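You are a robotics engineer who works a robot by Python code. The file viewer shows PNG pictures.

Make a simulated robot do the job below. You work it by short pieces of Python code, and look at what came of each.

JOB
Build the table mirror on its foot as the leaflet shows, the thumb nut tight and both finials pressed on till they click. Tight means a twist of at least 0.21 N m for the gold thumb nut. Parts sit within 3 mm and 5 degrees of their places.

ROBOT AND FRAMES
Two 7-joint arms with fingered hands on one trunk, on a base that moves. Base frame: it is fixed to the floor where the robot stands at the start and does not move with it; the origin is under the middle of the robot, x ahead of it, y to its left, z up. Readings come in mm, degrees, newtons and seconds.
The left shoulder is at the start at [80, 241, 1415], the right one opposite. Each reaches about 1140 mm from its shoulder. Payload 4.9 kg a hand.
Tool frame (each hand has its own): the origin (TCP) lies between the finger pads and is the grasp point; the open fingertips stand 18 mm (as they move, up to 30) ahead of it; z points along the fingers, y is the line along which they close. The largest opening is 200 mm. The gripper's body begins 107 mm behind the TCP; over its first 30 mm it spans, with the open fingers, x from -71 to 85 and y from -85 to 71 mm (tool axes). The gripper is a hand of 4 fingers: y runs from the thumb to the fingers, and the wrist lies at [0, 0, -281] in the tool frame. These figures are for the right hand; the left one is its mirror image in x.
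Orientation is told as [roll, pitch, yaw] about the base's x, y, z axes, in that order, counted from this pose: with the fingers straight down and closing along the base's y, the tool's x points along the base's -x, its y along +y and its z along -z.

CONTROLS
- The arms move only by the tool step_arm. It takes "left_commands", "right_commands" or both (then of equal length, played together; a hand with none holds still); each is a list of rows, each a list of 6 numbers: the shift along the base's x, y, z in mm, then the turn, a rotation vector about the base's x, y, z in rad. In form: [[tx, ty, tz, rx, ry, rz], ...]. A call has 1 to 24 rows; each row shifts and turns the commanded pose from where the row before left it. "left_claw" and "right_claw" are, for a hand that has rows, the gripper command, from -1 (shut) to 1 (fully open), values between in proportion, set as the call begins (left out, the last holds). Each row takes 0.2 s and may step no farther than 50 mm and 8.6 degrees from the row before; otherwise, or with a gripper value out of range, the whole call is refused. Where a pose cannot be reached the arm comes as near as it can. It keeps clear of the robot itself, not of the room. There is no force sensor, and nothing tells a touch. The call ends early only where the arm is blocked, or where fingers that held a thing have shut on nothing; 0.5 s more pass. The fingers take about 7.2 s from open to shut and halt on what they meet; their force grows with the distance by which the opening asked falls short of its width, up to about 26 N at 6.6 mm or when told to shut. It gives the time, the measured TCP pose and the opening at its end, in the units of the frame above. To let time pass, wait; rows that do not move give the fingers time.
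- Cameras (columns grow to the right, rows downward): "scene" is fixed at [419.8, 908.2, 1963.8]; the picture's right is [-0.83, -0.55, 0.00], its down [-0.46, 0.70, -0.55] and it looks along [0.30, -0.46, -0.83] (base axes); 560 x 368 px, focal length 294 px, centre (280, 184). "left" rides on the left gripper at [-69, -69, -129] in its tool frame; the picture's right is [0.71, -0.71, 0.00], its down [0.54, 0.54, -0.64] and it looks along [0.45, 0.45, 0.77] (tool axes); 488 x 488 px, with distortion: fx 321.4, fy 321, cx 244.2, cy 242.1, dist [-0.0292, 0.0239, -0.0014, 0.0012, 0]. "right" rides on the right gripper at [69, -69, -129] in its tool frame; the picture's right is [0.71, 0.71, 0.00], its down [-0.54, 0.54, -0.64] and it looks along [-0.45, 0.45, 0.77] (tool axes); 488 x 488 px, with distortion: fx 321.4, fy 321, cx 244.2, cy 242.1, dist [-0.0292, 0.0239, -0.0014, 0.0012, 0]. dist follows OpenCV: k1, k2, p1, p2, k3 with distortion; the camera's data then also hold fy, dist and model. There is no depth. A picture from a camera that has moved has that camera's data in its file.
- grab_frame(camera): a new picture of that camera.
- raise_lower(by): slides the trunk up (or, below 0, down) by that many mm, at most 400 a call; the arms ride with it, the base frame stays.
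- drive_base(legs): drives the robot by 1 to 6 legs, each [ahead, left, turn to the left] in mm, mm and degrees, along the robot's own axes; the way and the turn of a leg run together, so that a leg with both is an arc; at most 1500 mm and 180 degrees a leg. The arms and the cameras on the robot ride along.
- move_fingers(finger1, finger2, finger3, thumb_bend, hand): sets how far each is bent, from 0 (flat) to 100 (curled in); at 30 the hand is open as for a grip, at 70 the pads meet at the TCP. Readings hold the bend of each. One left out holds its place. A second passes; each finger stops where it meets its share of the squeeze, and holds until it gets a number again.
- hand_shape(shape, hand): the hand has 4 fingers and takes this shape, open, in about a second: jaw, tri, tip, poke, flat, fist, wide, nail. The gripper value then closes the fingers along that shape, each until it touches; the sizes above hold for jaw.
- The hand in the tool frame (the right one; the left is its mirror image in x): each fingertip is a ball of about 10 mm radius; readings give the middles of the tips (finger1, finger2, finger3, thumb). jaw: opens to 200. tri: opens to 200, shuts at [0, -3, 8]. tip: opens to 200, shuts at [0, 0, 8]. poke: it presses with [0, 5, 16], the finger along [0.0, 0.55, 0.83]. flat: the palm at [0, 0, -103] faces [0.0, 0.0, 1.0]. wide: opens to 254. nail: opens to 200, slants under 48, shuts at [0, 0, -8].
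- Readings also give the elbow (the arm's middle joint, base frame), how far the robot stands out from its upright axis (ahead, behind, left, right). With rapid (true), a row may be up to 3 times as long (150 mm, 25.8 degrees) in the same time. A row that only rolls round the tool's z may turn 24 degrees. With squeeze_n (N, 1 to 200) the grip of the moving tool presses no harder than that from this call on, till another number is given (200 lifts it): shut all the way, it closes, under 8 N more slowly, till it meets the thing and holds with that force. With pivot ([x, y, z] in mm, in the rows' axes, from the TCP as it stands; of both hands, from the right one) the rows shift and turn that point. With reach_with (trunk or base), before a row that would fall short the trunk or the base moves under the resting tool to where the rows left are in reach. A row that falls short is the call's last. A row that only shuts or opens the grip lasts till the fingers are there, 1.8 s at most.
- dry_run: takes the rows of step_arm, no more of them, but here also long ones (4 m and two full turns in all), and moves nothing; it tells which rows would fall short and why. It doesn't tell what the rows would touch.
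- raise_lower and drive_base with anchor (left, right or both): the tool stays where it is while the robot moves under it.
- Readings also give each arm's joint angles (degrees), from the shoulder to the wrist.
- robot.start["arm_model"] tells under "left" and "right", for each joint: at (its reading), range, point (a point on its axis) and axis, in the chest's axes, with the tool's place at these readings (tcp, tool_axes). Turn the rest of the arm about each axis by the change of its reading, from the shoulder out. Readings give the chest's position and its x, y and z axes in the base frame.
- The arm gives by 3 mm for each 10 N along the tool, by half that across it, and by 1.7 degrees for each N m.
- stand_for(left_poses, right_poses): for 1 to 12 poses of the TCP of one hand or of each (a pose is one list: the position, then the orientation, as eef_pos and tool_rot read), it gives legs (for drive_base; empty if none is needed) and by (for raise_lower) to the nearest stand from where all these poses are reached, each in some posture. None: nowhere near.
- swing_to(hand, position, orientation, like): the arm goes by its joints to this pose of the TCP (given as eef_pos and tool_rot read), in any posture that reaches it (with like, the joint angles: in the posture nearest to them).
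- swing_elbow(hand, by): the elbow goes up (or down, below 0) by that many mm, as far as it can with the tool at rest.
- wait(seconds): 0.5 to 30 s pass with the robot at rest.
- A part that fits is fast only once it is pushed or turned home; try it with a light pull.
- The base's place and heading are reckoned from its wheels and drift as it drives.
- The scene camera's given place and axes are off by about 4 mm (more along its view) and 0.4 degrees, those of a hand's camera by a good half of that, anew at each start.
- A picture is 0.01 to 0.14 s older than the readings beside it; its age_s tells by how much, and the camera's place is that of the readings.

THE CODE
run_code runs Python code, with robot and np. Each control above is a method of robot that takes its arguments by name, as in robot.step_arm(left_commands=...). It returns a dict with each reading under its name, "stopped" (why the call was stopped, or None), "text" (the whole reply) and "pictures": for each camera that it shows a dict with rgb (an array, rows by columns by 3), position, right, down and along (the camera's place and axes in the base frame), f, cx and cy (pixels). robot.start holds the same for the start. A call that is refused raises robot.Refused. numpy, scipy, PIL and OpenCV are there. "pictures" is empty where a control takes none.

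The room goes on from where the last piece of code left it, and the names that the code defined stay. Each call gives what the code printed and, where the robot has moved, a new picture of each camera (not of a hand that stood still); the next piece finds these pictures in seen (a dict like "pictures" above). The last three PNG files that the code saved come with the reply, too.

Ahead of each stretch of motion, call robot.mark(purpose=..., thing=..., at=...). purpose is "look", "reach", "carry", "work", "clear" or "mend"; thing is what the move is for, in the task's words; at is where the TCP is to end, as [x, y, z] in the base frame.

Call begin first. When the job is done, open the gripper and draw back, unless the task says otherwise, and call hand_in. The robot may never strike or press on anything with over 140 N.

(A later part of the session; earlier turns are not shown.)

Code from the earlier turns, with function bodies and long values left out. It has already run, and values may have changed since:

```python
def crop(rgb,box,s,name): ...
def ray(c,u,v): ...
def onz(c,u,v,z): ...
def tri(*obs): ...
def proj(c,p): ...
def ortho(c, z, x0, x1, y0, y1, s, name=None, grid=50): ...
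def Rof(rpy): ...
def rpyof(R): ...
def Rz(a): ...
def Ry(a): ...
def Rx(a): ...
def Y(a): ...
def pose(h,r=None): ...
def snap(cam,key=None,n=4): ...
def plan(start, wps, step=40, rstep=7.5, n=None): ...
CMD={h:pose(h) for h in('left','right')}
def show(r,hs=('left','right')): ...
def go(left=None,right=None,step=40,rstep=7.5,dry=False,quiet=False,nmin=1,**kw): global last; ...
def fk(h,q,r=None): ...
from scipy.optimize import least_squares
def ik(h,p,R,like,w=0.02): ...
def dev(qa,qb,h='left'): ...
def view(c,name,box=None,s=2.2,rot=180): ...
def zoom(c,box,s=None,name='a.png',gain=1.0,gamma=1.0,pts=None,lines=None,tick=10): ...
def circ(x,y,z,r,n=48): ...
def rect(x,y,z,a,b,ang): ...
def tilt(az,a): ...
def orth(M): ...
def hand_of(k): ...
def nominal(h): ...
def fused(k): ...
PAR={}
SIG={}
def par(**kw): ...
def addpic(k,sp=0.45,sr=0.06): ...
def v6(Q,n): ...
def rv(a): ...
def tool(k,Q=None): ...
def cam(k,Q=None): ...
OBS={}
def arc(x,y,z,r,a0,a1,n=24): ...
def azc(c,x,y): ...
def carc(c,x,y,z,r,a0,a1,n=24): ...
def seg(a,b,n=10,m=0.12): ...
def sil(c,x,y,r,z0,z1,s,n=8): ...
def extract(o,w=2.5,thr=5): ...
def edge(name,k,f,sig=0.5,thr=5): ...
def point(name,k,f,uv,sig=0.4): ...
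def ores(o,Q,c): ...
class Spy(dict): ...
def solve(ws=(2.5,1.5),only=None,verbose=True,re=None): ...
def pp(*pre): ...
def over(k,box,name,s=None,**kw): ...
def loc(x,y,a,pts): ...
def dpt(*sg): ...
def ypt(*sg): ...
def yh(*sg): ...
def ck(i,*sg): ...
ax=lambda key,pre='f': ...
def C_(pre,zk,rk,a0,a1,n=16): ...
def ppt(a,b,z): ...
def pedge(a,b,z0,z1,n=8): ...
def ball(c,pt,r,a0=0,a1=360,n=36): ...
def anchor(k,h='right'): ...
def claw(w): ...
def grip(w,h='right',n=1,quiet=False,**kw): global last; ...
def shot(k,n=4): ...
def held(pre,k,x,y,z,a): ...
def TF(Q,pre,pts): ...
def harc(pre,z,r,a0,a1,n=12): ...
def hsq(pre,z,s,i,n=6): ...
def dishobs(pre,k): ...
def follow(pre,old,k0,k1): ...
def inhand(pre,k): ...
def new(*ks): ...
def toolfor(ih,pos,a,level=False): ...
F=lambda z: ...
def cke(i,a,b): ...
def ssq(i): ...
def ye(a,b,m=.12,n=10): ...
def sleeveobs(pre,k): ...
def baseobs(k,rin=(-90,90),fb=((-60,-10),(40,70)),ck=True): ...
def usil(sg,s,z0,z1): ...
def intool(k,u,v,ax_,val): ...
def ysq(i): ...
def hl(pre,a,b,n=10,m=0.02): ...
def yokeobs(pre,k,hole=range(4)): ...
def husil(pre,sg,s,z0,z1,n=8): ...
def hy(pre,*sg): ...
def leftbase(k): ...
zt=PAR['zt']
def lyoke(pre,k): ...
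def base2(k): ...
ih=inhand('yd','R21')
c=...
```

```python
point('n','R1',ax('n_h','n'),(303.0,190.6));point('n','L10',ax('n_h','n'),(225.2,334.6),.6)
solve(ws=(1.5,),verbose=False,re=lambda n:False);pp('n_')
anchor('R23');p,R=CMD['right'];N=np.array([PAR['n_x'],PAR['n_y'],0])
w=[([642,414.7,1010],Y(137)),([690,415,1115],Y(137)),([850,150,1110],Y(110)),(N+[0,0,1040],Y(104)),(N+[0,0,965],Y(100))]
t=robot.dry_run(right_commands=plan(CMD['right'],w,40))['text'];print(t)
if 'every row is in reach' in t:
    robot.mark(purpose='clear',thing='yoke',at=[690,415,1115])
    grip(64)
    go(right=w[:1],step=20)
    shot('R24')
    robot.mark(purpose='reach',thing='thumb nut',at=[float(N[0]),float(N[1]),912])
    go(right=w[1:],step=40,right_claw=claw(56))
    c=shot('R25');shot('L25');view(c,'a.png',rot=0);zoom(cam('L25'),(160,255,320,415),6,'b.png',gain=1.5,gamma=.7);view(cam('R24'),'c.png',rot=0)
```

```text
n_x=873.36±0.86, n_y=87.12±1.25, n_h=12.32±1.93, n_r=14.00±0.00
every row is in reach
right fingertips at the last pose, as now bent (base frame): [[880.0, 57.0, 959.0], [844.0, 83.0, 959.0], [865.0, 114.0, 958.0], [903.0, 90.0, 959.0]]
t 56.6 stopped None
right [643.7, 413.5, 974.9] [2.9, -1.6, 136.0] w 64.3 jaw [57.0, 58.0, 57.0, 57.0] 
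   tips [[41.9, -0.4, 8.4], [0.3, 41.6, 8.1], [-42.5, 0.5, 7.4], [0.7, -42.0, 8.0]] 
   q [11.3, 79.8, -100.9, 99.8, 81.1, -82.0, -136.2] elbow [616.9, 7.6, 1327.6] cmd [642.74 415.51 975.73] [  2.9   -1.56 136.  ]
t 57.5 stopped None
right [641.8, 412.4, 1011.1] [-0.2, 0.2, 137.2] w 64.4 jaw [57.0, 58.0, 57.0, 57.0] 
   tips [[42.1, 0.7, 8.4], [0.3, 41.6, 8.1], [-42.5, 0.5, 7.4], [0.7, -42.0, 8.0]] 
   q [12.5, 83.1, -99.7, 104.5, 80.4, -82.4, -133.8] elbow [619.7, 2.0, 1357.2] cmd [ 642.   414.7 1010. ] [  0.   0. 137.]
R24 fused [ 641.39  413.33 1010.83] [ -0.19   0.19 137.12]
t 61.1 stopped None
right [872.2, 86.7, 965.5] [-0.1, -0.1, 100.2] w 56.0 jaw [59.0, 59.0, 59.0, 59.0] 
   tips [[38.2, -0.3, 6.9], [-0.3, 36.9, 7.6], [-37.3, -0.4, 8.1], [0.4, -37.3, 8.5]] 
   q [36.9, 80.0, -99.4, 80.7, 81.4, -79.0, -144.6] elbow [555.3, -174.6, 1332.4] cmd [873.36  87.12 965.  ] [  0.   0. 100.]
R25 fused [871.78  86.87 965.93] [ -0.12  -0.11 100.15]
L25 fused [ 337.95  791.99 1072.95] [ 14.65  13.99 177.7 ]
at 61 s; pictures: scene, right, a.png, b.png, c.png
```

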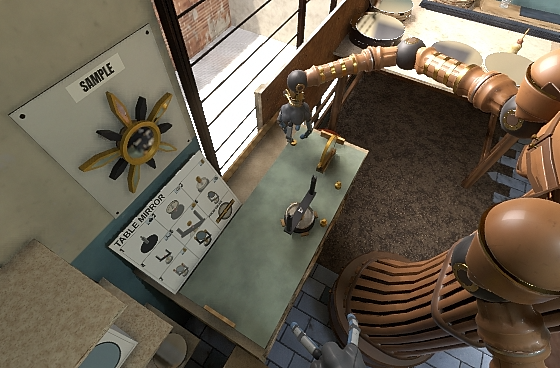

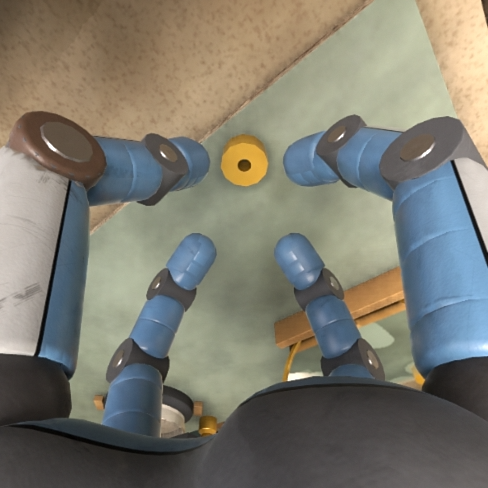

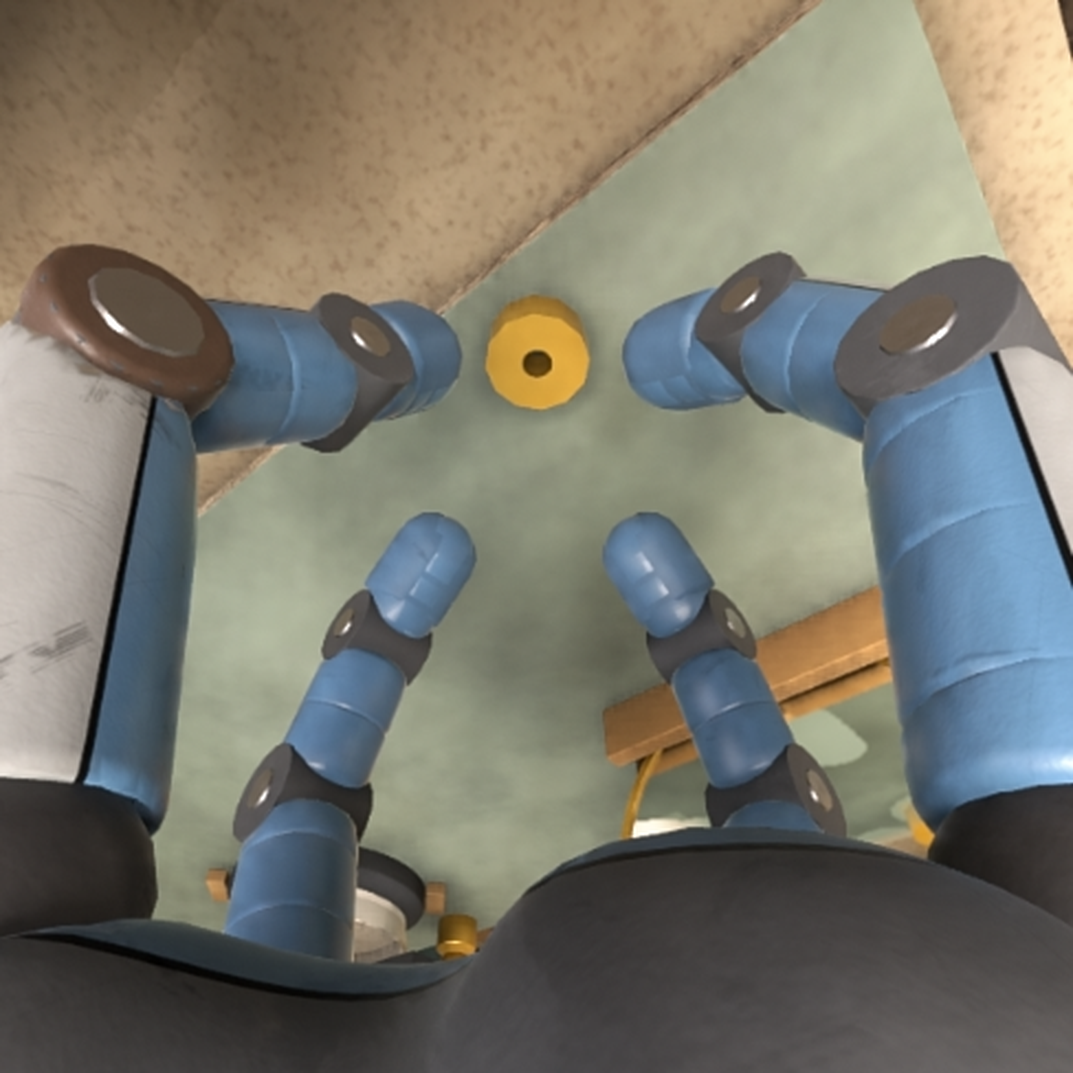

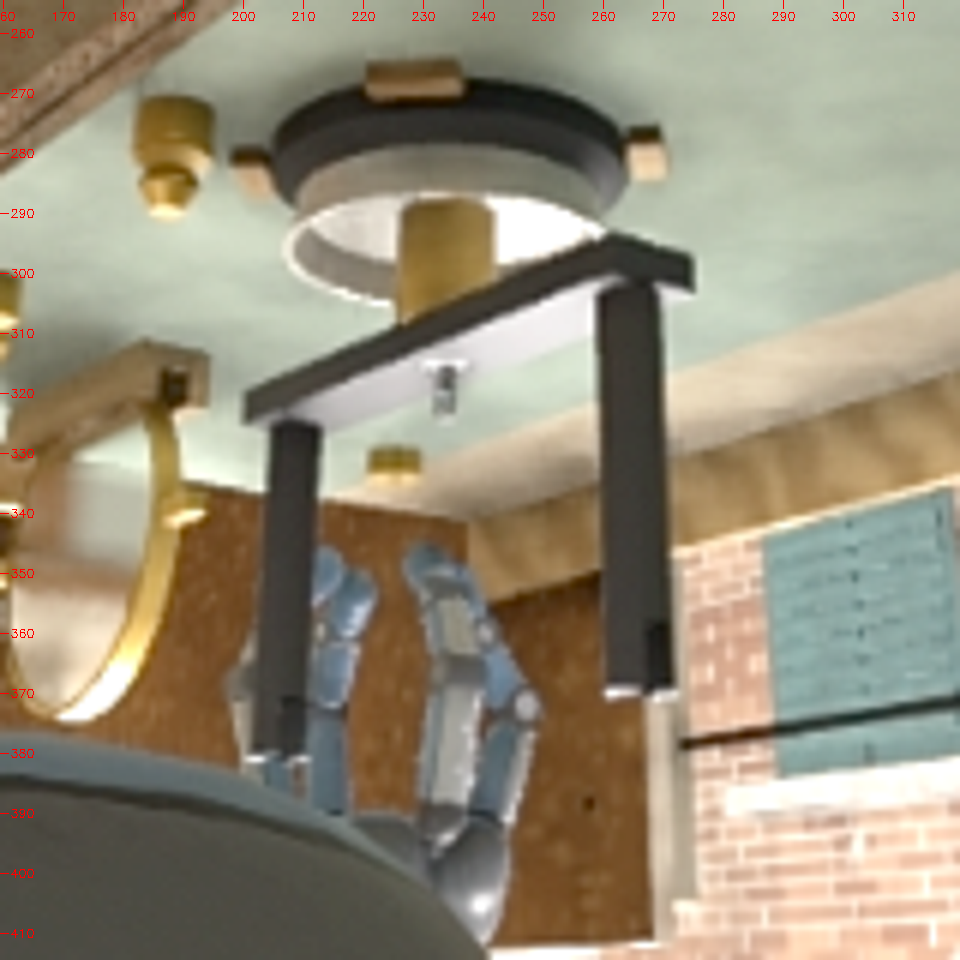

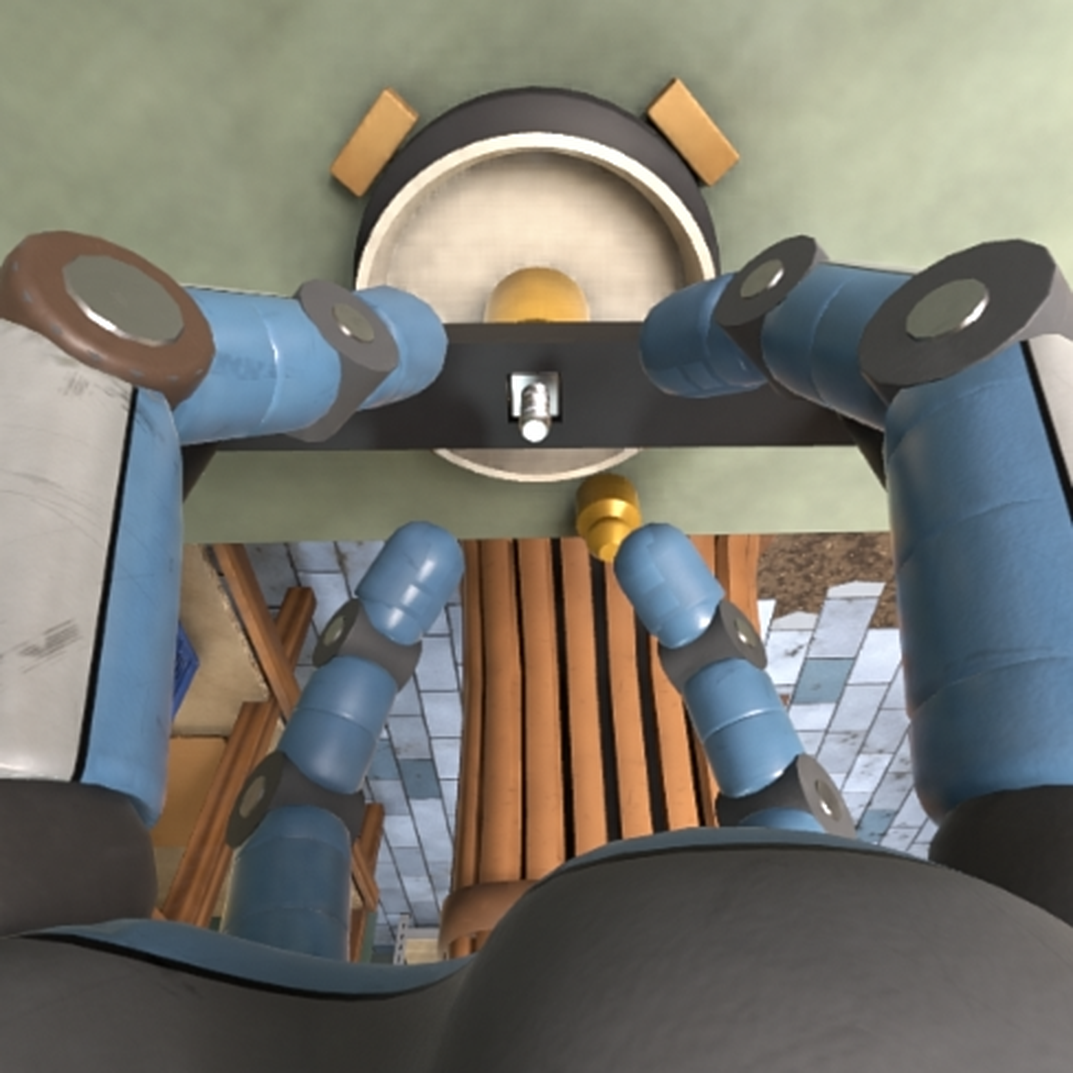

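```python
par(n_r=14.7,n_ri=4);PAR['n_h']=15
point('n','R25',ax('n_h','n'),(243.8,165.0))
point('nb','L25',lambda Q,c:carc(c,Q['n_x'],Q['n_y'],Q['zt'],Q['n_r'],0,0,1),(225.2,329.0),.6)
point('nb','R25',lambda Q,c:carc(c,Q['n_x'],Q['n_y'],Q['zt'],Q['n_r'],0,0,1),(243.8,134.0),1)
point('nf','R25',lambda Q,c:carc(c,Q['n_x'],Q['n_y'],Q['zt']+Q['n_h'],Q['n_r'],180,180,1),(243.8,185.4),1)
leftbase('L25');held('yz','R24',*F(63.3),1.9)
for sg in(1,-1):
    for s in(1,-1): edge(f'u{sg}{s}','L25',husil('yz',sg,s,22,100))
edge('b1','L25',hl('yz',(-1,-100,0),(-1,60,0)));edge('b3','L25',hl('yz',(-.8,102.5,0),(.8,102.5,0),6))
baseobs('R24',fb=((-25,25),));edge('ck0','R24',cke(0,(0,1,1),(0,-1,1)))
edge('f','R24',hl('yz',(-1,-75,1),(-1,75,1),16));edge('e0','R24',hl('yz',(1,-22,0),(1,22,0)));point('ptop','R24',ax('p_top'),(243.0,195.0),.5)
solve(ws=(2,1.5),verbose=False,re=new('R24','R25','L25'))
del OBS['R25:nb'],OBS['R25:nf']
edge('nt','R25',C_('n','n_h','n_r',85,275,20));edge('nbo','R25',C_('n',None,'n_r',-50,50,12));edge('nh','R25',C_('n','n_h','n_ri',0,340,16))
solve(ws=(2,1.5),verbose=new('R24','R25','L25'),re=new('R25'));pp('n_','yz','zt','p_');print(tool('R25')[0])
over('R25',(205,120,285,200),'a.png',12)
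zoom(cam('R25'),(0,100,488,260),3,'b.png',tick=20)
zoom(cam('R10'),(220,245,280,325),12,'c.png')
```

```text
R25:n[2] +0.05/0.07; L25:nb[2] +0.17/0.21; L25:fbot[6] +0.06/0.13; L25:fbot2[6] +0.05/0.13; L25:u11[8] -0.07/0.12; L25:u1-1[8] +0.05/0.11; L25:u-11[8] +0.24/0.33; L25:u-1-1[8] -0.17/0.31; L25:b1[9] +0.03/0.08; L25:b3[6] -0.02/0.12; R24:dzrin[22] -0.15/0.45; R24:fbot0[8] +0.05/0.09; R24:ck1[6] -0.13/0.14; R24:ck0[6] +0.01/0.19; R24:f[16] +0.00/0.13; R24:e0[10] -0.09/0.40; R24:ptop[2] +0.03/0.27; R25:nt[20] -0.00/0.21; R25:nbo[12] -0.02/0.27; R25:nh[16] -0.00/0.11
zt=893.00±0.51, p_s=13.23±0.08, p_a=1.85±0.80, p_h=74.60±0.36, p_top=93.33±0.30, p_r=4.00±0.00, n_x=872.42±0.44, n_y=87.56±0.45, n_h=13.59±0.48, n_r=14.72±0.13, n_ri=4.20±0.08, yz_x=641.22±0.31, yz_y=414.63±0.86, yz_z=956.77±0.64, yz_a=2.77±0.13, yz_rx=0.05±0.21, yz_ry=0.17±0.56
[871.93  86.58 965.78]
at 61 s; pictures: a.png, b.png, c.png
```

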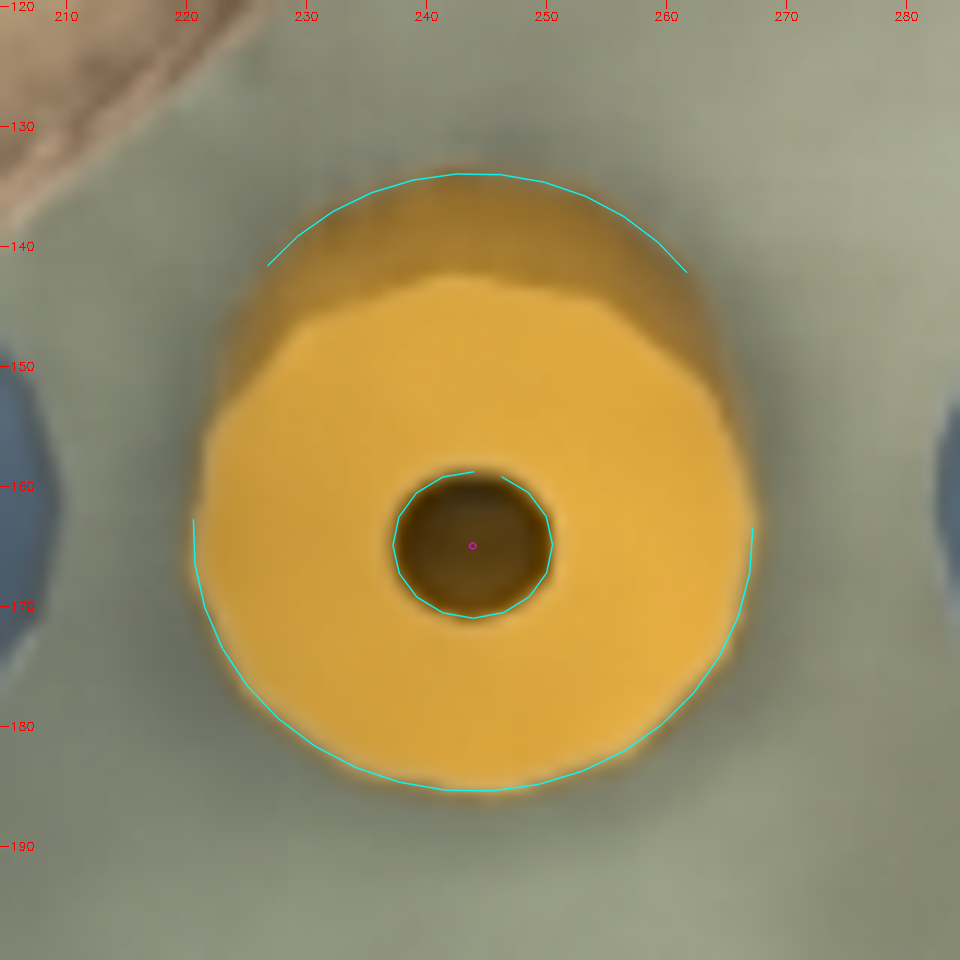

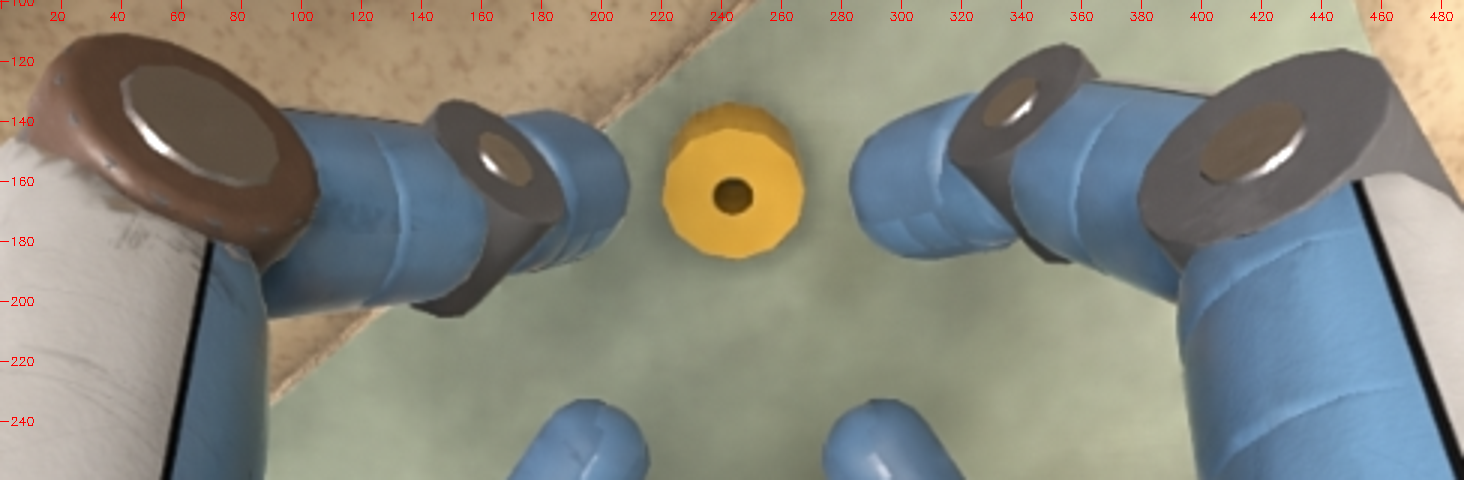

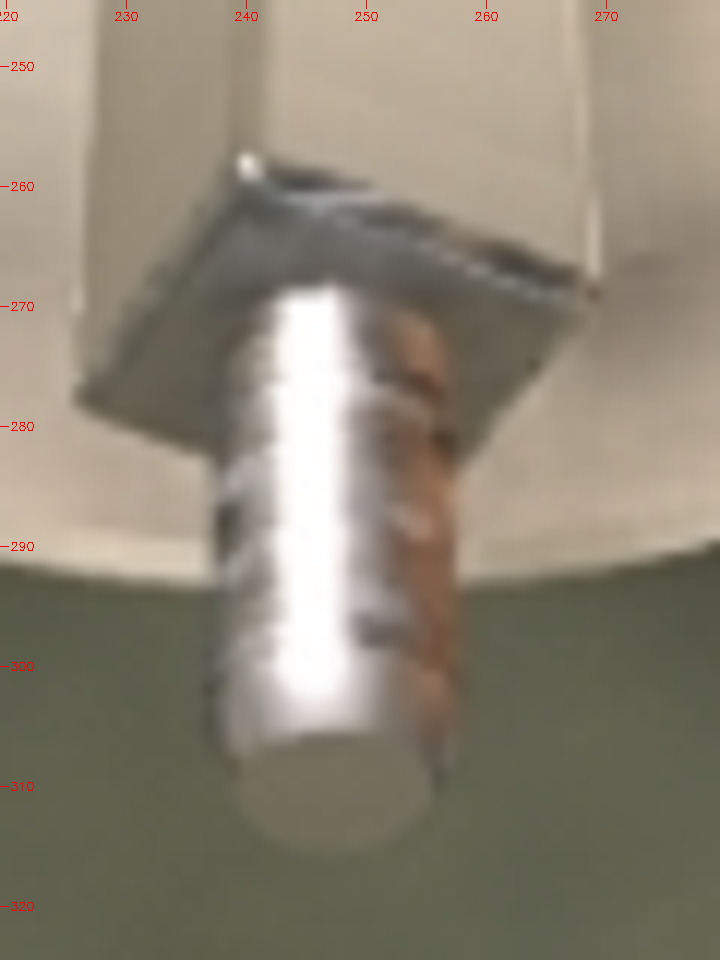

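```python
anchor('R25');N=np.array([PAR['n_x'],PAR['n_y'],PAR['zt']])
go(right=[(N+[0,0,29],Y(100)),(N+[0,0,18.0],Y(100))],step=15)
c=shot('R26');edge('nt','R26',C_('n','n_h','n_r',85,275,20));edge('nbo','R26',C_('n',None,'n_r',-50,50,12));edge('nh','R26',C_('n','n_h','n_ri',0,340,16))
solve(ws=(4,2,1.5),verbose=new('R26'),re=new('R26'));pp('n_','zt');print(tool('R26')[0])
over('R26',(185,150,305,270),'a.png',8)
h=tool('R26')[0][2]-PAR['zt']
if h<19.8:
    grip(0,squeeze_n=12);c=shot('R27');zoom(c,(185,150,305,270),8,'b.png')
```

```text
t 62.2 stopped None
right [874.1, 86.5, 912.0] [0.1, 0.0, 100.1] w 56.5 jaw [59.0, 59.0, 59.0, 59.0] 
   tips [[38.2, -0.3, 6.9], [-0.3, 36.9, 7.6], [-37.3, -0.4, 8.1], [0.4, -37.3, 8.5]] 
   q [35.4, 76.5, -101.7, 76.6, 79.1, -75.8, -146.2] elbow [558.6, -161.1, 1304.9] cmd [872.42  87.56 911.  ] [  0.   0. 100.]
R26 fused [873.93  86.51 912.46] [  0.18   0.08 100.15]
R26:nt[20] -0.10/0.34; R26:nbo[12] -0.07/0.30; R26:nh[16] -0.02/0.08
zt=892.97±0.51, n_x=872.83±0.36, n_y=87.55±0.35, n_h=13.78±0.27, n_r=14.74±0.09, n_ri=4.22±0.05
[873.42  86.46 912.43]
t 64.3 stopped None
right [874.3, 86.4, 911.6] [0.0, -0.1, 100.1] w 25.3 jaw [66.0, 66.0, 65.0, 65.0] 
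   tips [[20.9, 0.1, 7.3], [-0.6, 21.2, 8.2], [-21.5, 0.7, 8.7], [-0.3, -21.6, 8.5]] 
   q [35.5, 76.4, -101.7, 76.7, 79.0, -75.6, -146.2] elbow [555.0, -159.9, 1301.1] cmd [872.42  87.56 911.  ] [  0.   0. 100.]
R27 fused [874.03  87.15 912.01] [ -0.06  -0.03 100.13]
at 64 s; pictures: scene, right, a.png, b.png
```

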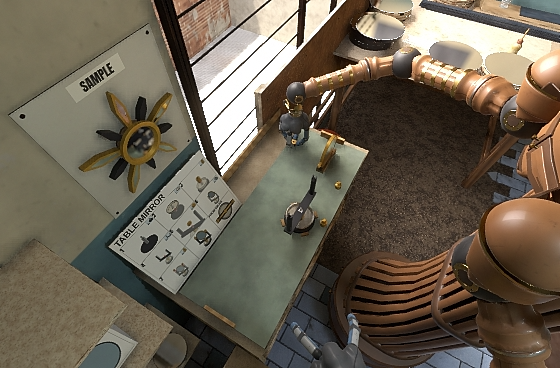

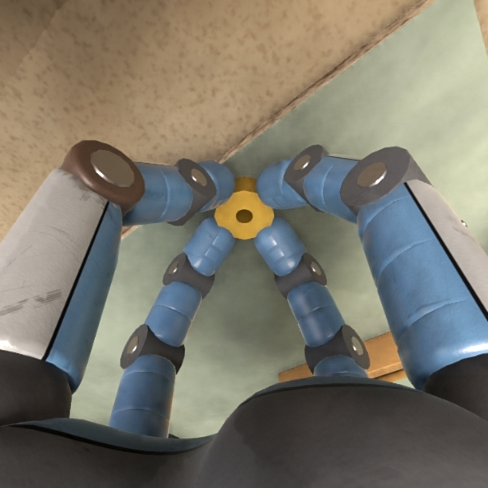

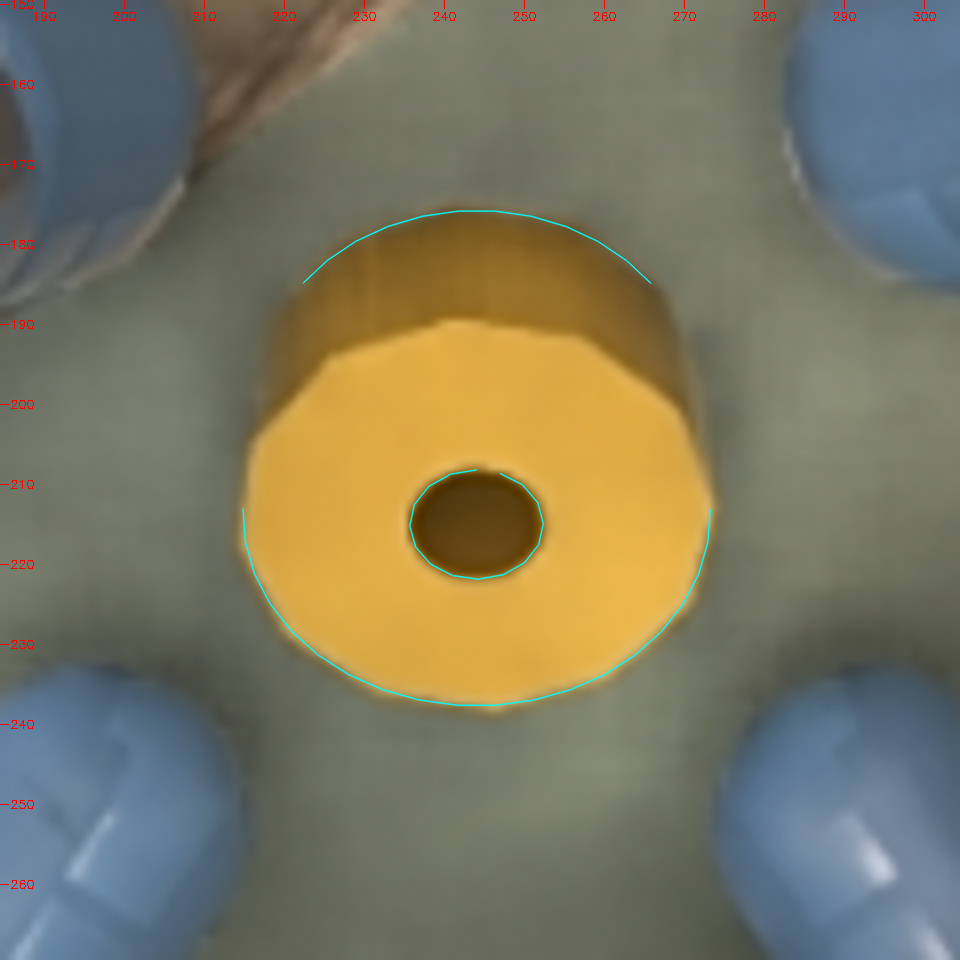

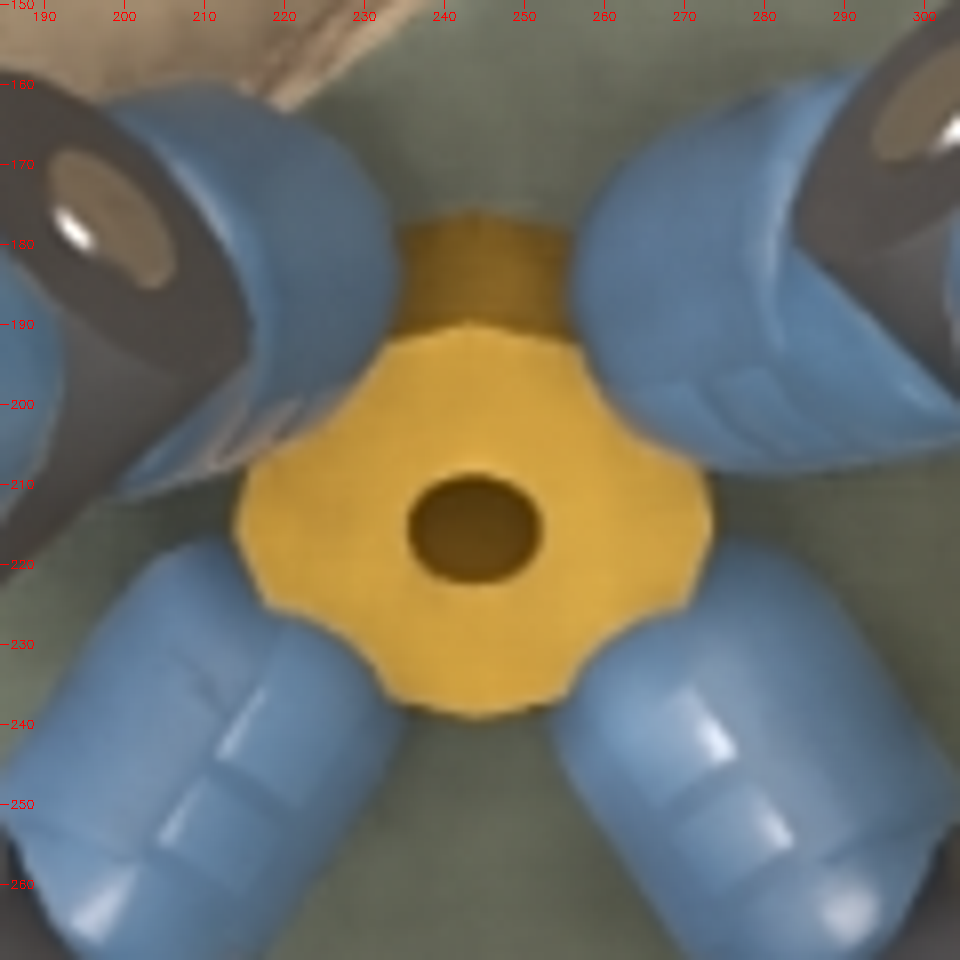

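```python
c=cam('R27')
def tl(c,pts): return c['tp']+np.atleast_2d(pts)@c['tR'].T
f=lambda x:(proj(c,tl(c,[[x[0],-x[1],x[2]],[x[1],x[0],x[2]],[-x[0],-x[1],x[2]]]))-np.array([(371,174),(354.5,347),(137.5,348.5)])).ravel()
s=least_squares(f,[62,12,-50]);print(s.x,s.fun);r_,w_,z_=s.x
th=intool('R27',113,169,0,w_+1);print(th)
t=np.linspace(0,2*np.pi,40)
Ls=[tl(c,np.stack([r_+q*np.cos(t),-w_+.7+0*t,z_+q*np.sin(t)],1)) for q in(11,)]+[tl(c,np.stack([th[0]-1+0*t,th[1]+q*np.cos(t),th[2]+q*np.sin(t)],1)) for q in(11,)]
zoom(c,(20,120,470,390),3,'a.png',tick=20,gamma=.7,lines=Ls,pts=tl(c,[[r_,-w_,z_],[w_,r_,z_],[-r_,-w_,z_]]))
print('open56',intool('R25',417,147,1,-w_),intool('R25',66,141,0,w_+1))
```

```text
[ 60.1    9.94 -47.32] [ 1.79  2.51  0.69 -0.88 -2.2  -3.19]
[ 10.94 -62.35 -47.43]
open56 [ 72.76  -9.94 -48.07] [ 10.94 -74.95 -49.66]
at 64 s; pictures: a.png
```

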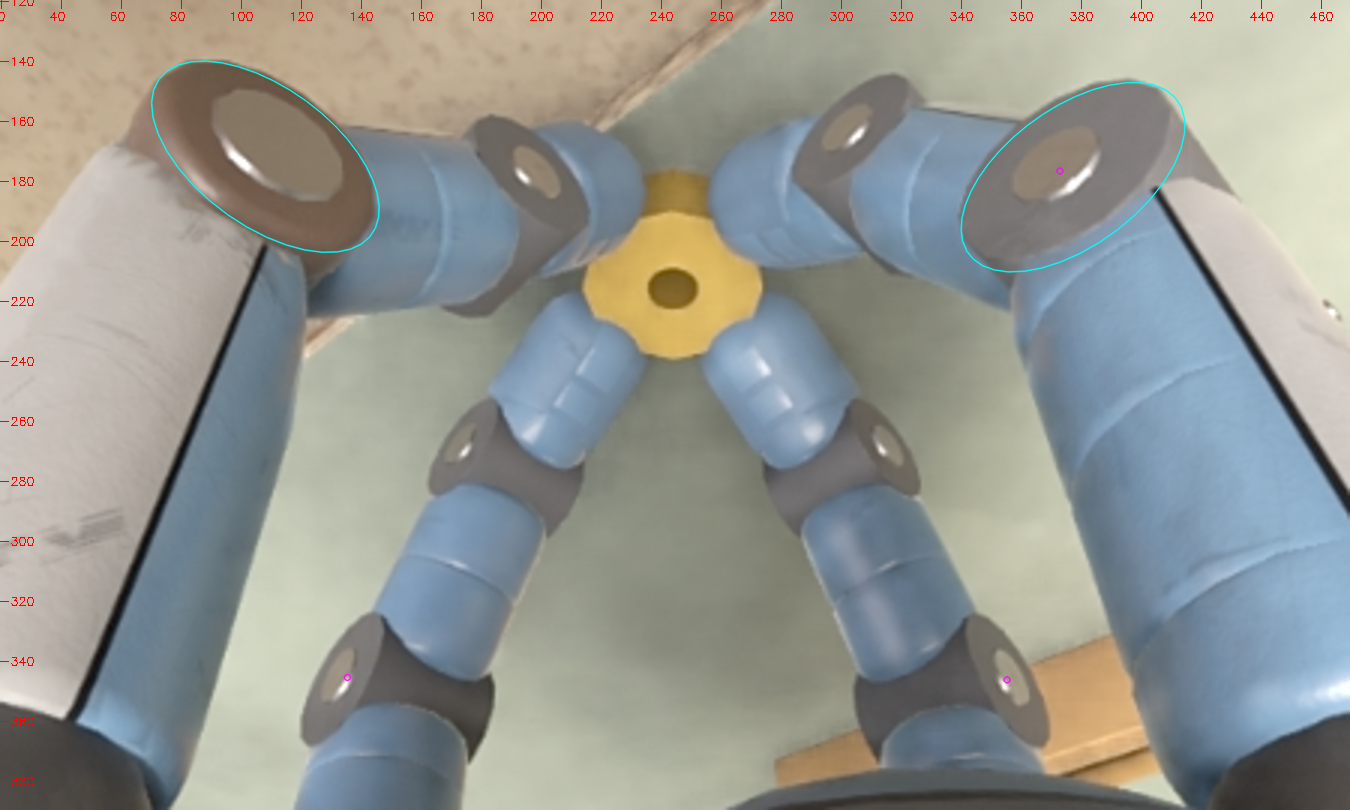

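```python
par(n_R=15)
def hpoly(pre,z,a0,a1,n=6):
    def f(Q,c):
        a=azc(c,Q[pre+'_x'],Q[pre+'_y'])-Q[pre+'_a'];t=a+np.linspace(a0,a1,n)
        r=Q['n_R']*np.cos(np.radians(15))/np.cos(np.radians((t+15)%30-15));t=np.radians(t)
        return TF(Q,pre,np.stack([r*np.cos(t),r*np.sin(t),np.full(n,Q[z] if z else 0)],1))
    return f
def nutobs(pre,k,hole=True):
    for a in(0,90,180,270): edge(f'{pre}t{a}',k,hpoly(pre,'n_h',a-20,a+20,8),.3)
    edge(pre+'b',k,hpoly(pre,None,-18,18,8),.3)
    if hole: edge(pre+'h',k,harc(pre,'n_h','n_ri',0,340,16),.3)
held('na','R27',873.5,87.5,PAR['zt'],100);nutobs('na','R27')
solve(ws=(2,1.5),verbose=new('R27'),re=new('R27'));pp('na','n_')
anchor('R27');ih=inhand('na','R27');print(ih[0])
def nutpose(z,yaw): return np.array(F(z))-Y(yaw)@ih[0],Y(yaw)
robot.mark(purpose='carry',thing='thumb nut',at=[641.5,414.6,1005])
go(right=[([872,95,960],Y(102)),([825,290,1065],Y(130)),([740,405,1078],Y(152)),([648,414.6,1062],Y(165)),nutpose(112,167),nutpose(98,167)],step=38)
c=shot('R28');follow('nb','na','R27','R28');nutobs('nb','R28')
def base3(k,rin=(-75,75)):
    c=cam(k);a=azc(c,PAR['f_x'],PAR['f_y']);edge('dzrin',k,harc('dz','d_h','d_ri',*rin,24))
    for i in range(4):
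        if abs((PAR['c_a']+90*i-a+180)%360-180)<62: edge(f'ck{i}',k,cke(i,(0,1,1),(0,-1,1)))
        m=(PAR['c_a']+45+90*i-a+180)%360-180;lo,hi=max(m-25,-55),min(m+25,55)
        if hi-lo>12: edge(f'fb{i}',k,C_('f',None,'f_r',lo,hi,8))
base3('R28');solve(ws=(3,2,1.5),verbose=new('R28'),re=new('R28'));pp('nb','f_','zt');print(inhand('nb','R28')[0])
over('R28',(130,10,370,260),'a.png',4)
zoom(shot('L28'),(180,280,300,400),8,'b.png',gain=1.5,gamma=.7)
```

```text
R27:nat0[8] +0.04/0.08; R27:nat90[8] -0.01/0.19; R27:nat180[8] -0.04/0.11; R27:nat270[8] -0.01/0.18; R27:nab[8] +0.00/0.11; R27:nah[16] -0.00/0.09
n_x=872.82±0.35, n_y=87.56±0.34, n_h=13.74±0.20, n_r=14.75±0.07, n_ri=4.22±0.05, n_R=15.08±0.21, na_x=873.81±1.09, na_y=88.11±0.85, na_z=893.76±1.96, na_a=100.65±0.85, na_rx=-0.25±0.58, na_ry=0.10±0.48
[-0.97  0.07 18.25]
t 69.1 stopped None
right [642.3, 412.7, 1007.4] [0.1, 0.1, 166.5] w 25.7 jaw [66.0, 66.0, 66.0, 65.0] 
   tips [[21.6, 0.5, 7.8], [-0.2, 21.4, 7.3], [-21.6, 0.3, 8.0], [0.5, -22.5, 7.2]] 
   q [12.4, 82.9, -100.0, 104.2, 80.4, -82.2, -163.4] elbow [621.0, -0.5, 1354.7] cmd [ 642.41  414.43 1009.22] [  0.   0. 167.]
R28 fused [ 642.27  412.96 1007.43] [  0.11   0.08 166.53]
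R28:nbt0[8] -0.01/0.07; R28:nbt90[8] +0.01/0.31; R28:nbt180[8] -0.07/0.40; R28:nbt270[8] -0.18/0.46; R28:nbb[7] +0.03/0.14; R28:nbh[16] +0.02/0.10; R28:dzrin[20] -0.02/0.14; R28:ck0[6] -0.11/0.16; R28:fb0[8] +0.01/0.14; R28:fb3[8] -0.04/0.16
zt=893.10±0.51, f_x=641.53±0.16, f_y=414.47±0.16, f_r=61.85±0.09, f_h=11.71±0.20, f_c=20.68±0.47, nb_x=641.74±0.97, nb_y=413.85±0.62, nb_z=989.13±1.81, nb_a=168.30±0.87, nb_rx=0.19±0.63, nb_ry=-0.18±0.46
[-0.61 -0.08 18.26]
L28 fused [ 337.81  792.28 1072.77] [ 14.71  13.99 177.71]
at 69 s; pictures: scene, right, a.png, b.png
```

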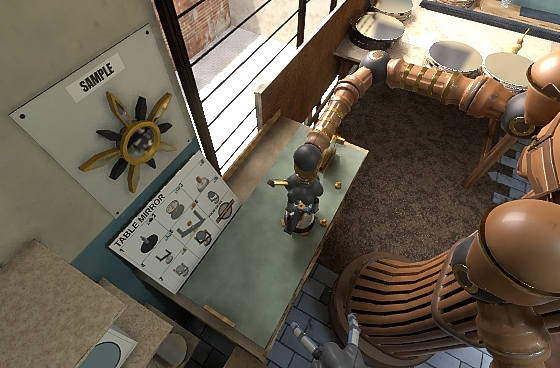

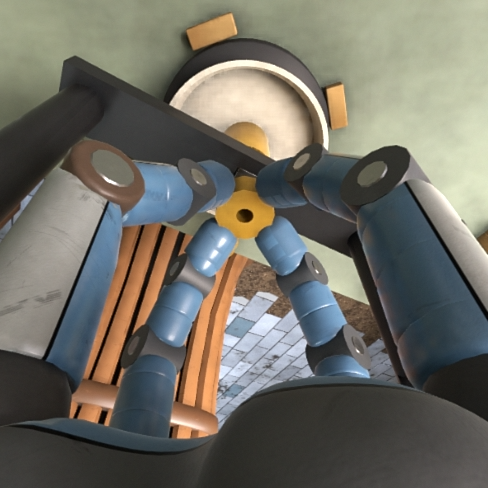

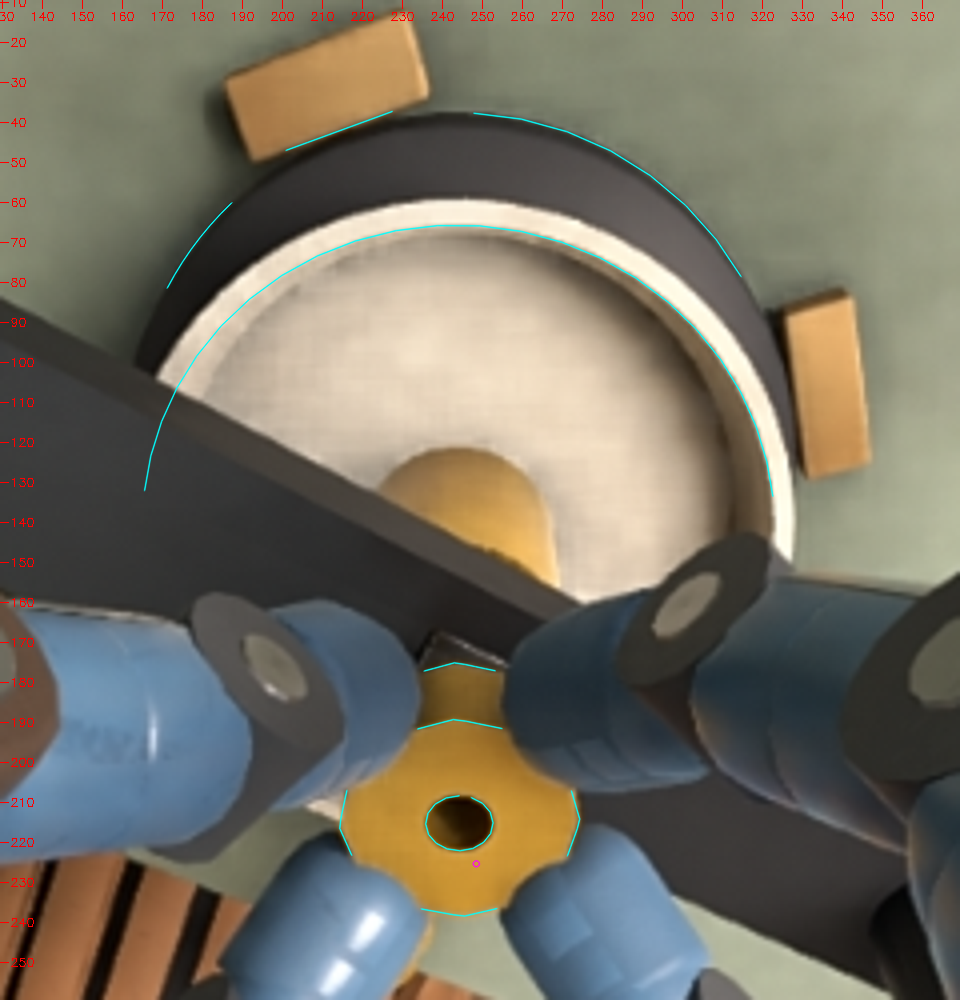

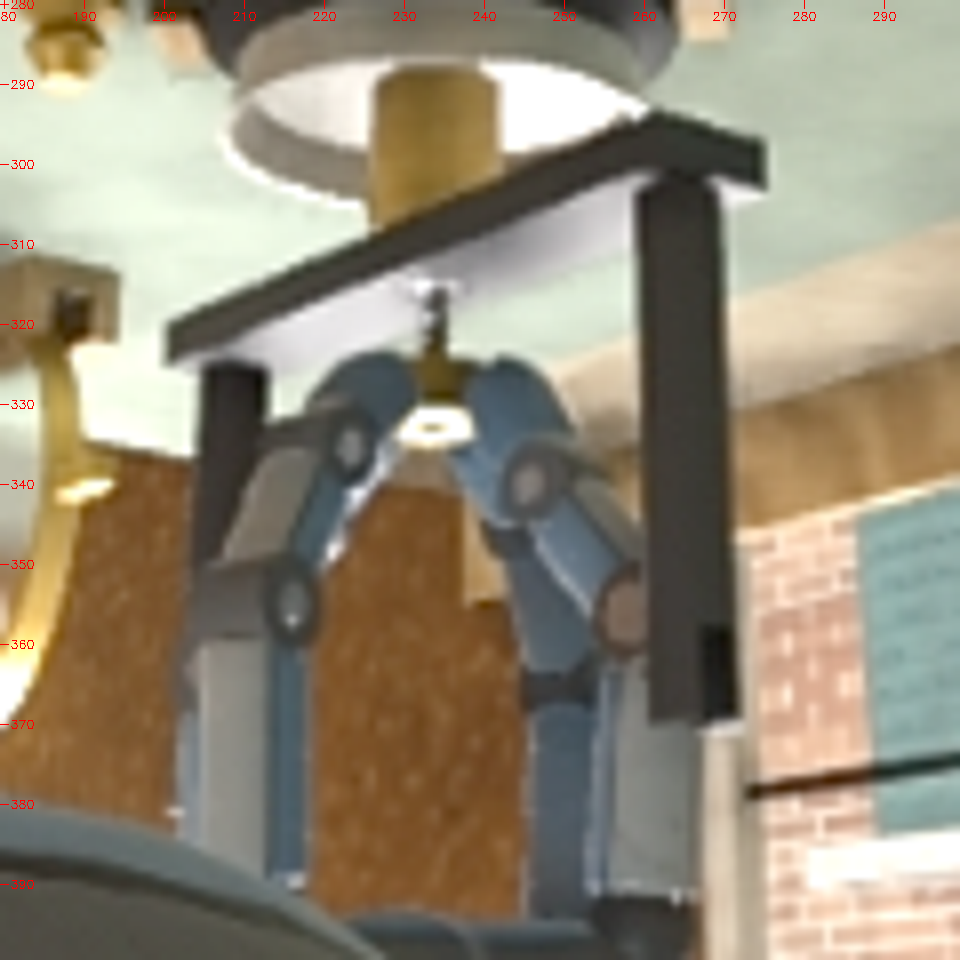

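```python
def nutshot(k,pre,old,k0,hole=True,vb=False):
    c=shot(k);follow(pre,old,k0,k);SIG[pre+'_rx']=SIG[pre+'_ry']=1.5;nutobs(pre,k,hole);base3(k,(-50,50))
    solve(ws=(3,2,1.5),verbose=new(k) if vb else False,re=new(k));pp(pre+'_')
    t,M=inhand(pre,k);p,R=tool(k)
    print('inhand',t,'rel angle',round((PAR[pre+'_a']-rpyof(R)[2]+15)%30-15,1),'nut bottom',round(PAR[pre+'_z']-PAR['zt'],2),'tool',p-F(0),'cmd',CMD['right'][0]-F(0))
    return cam(k)
anchor('R28');ih=inhand('nb','R28')
go(right=[nutpose(94.5,167),nutpose(90,167)],step=2)
c=nutshot('R29','nc','nb','R28')
zoom(c,(185,150,305,270),8,'a.png',gamma=.7)
```

```text
t 70.2 stopped None
right [641.3, 413.6, 1001.4] [0.2, 0.1, 167.1] w 26.1 jaw [66.0, 66.0, 66.0, 64.0] 
   tips [[21.6, 0.5, 7.8], [-0.6, 21.3, 7.4], [-20.9, -0.6, 6.7], [0.0, -21.0, 7.6]] 
   q [12.1, 82.5, -100.4, 103.9, 80.0, -81.9, -163.9] elbow [617.3, 2.0, 1347.3] cmd [ 642.11  414.25 1001.36] [  0.   0. 167.]
R29 fused [ 641.49  414.46 1001.34] [  0.2    0.12 167.07]
nc_x=640.90±0.93, nc_y=415.02±0.61, nc_z=983.16±1.76, nc_a=170.61±0.84, nc_rx=0.59±0.56, nc_ry=-0.32±0.42
inhand [-0.51 -0.14 18.13] rel angle 3.5 nut bottom 90.0 tool [ -0.23   0.41 108.13] cmd [  0.53  -0.18 108.19]
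at 70 s; pictures: scene, right, a.png
```

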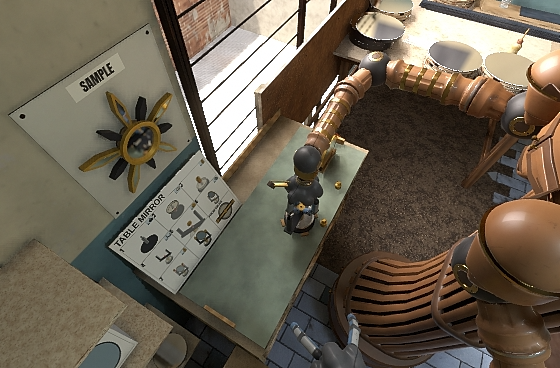

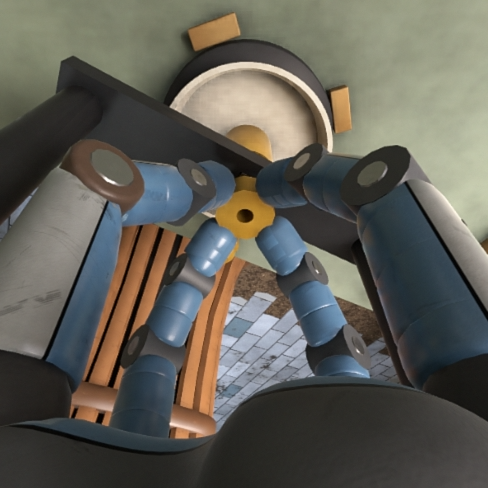

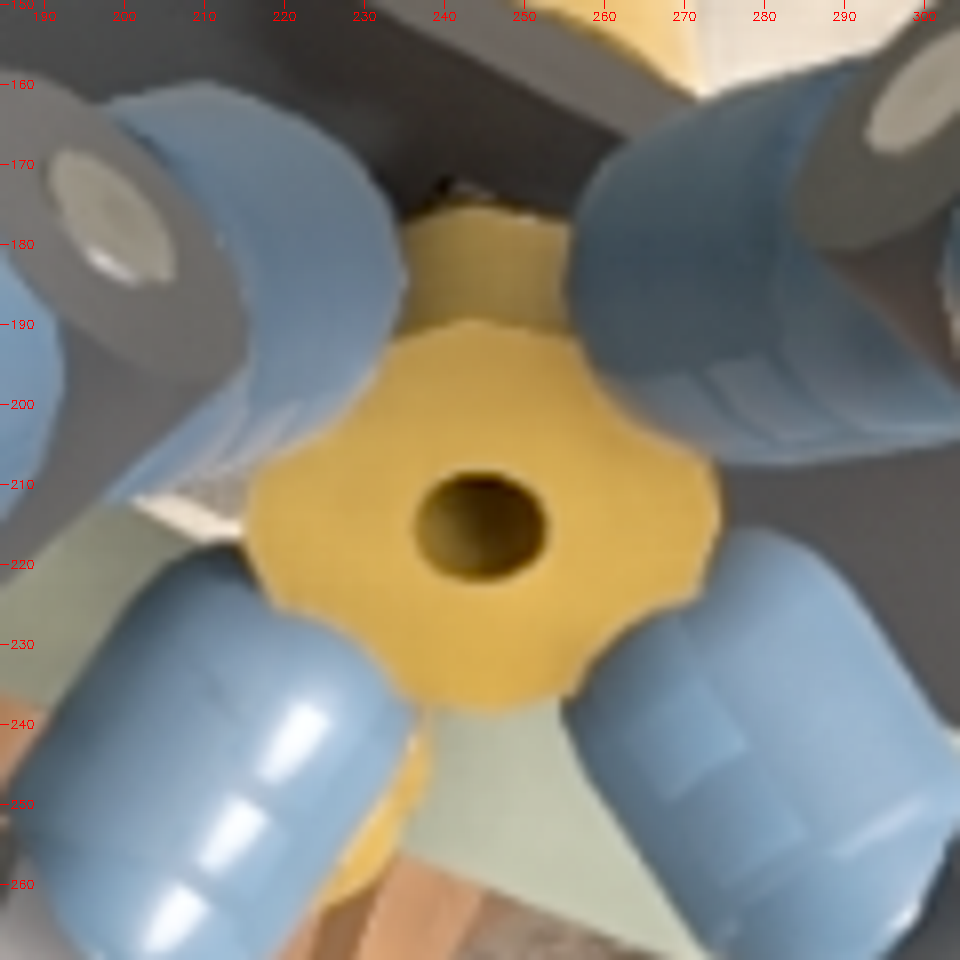

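```python
go(right=[nutpose(86.5,167)],step=2)
c=nutshot('R30','nd','nc','R29')
zoom(c,(185,150,305,270),8,'a.png',gamma=.7)
```

```text
t 70.9 stopped None
right [641.5, 413.5, 998.6] [0.2, 0.1, 167.1] w 26.2 jaw [66.0, 66.0, 66.0, 64.0] 
   tips [[21.6, 0.5, 7.8], [-0.6, 21.3, 7.4], [-20.9, -0.6, 6.7], [0.0, -21.0, 7.6]] 
   q [12.1, 82.2, -100.5, 103.7, 79.8, -81.8, -163.9] elbow [619.9, 2.0, 1348.8] cmd [642.16 414.21 997.92] [  0.   0. 167.]
R30 fused [641.9  413.98 998.97] [  0.18   0.07 167.06]
nd_x=641.34±0.91, nd_y=414.91±0.60, nd_z=980.82±1.73, nd_a=170.63±0.80, nd_rx=0.66±0.56, nd_ry=0.02±0.42
inhand [-0.48 -0.2  18.04] rel angle 3.6 nut bottom 87.57 tool [  0.1    0.3  105.61] cmd [  0.51  -0.15 104.67]
at 71 s; pictures: scene, a.png
```

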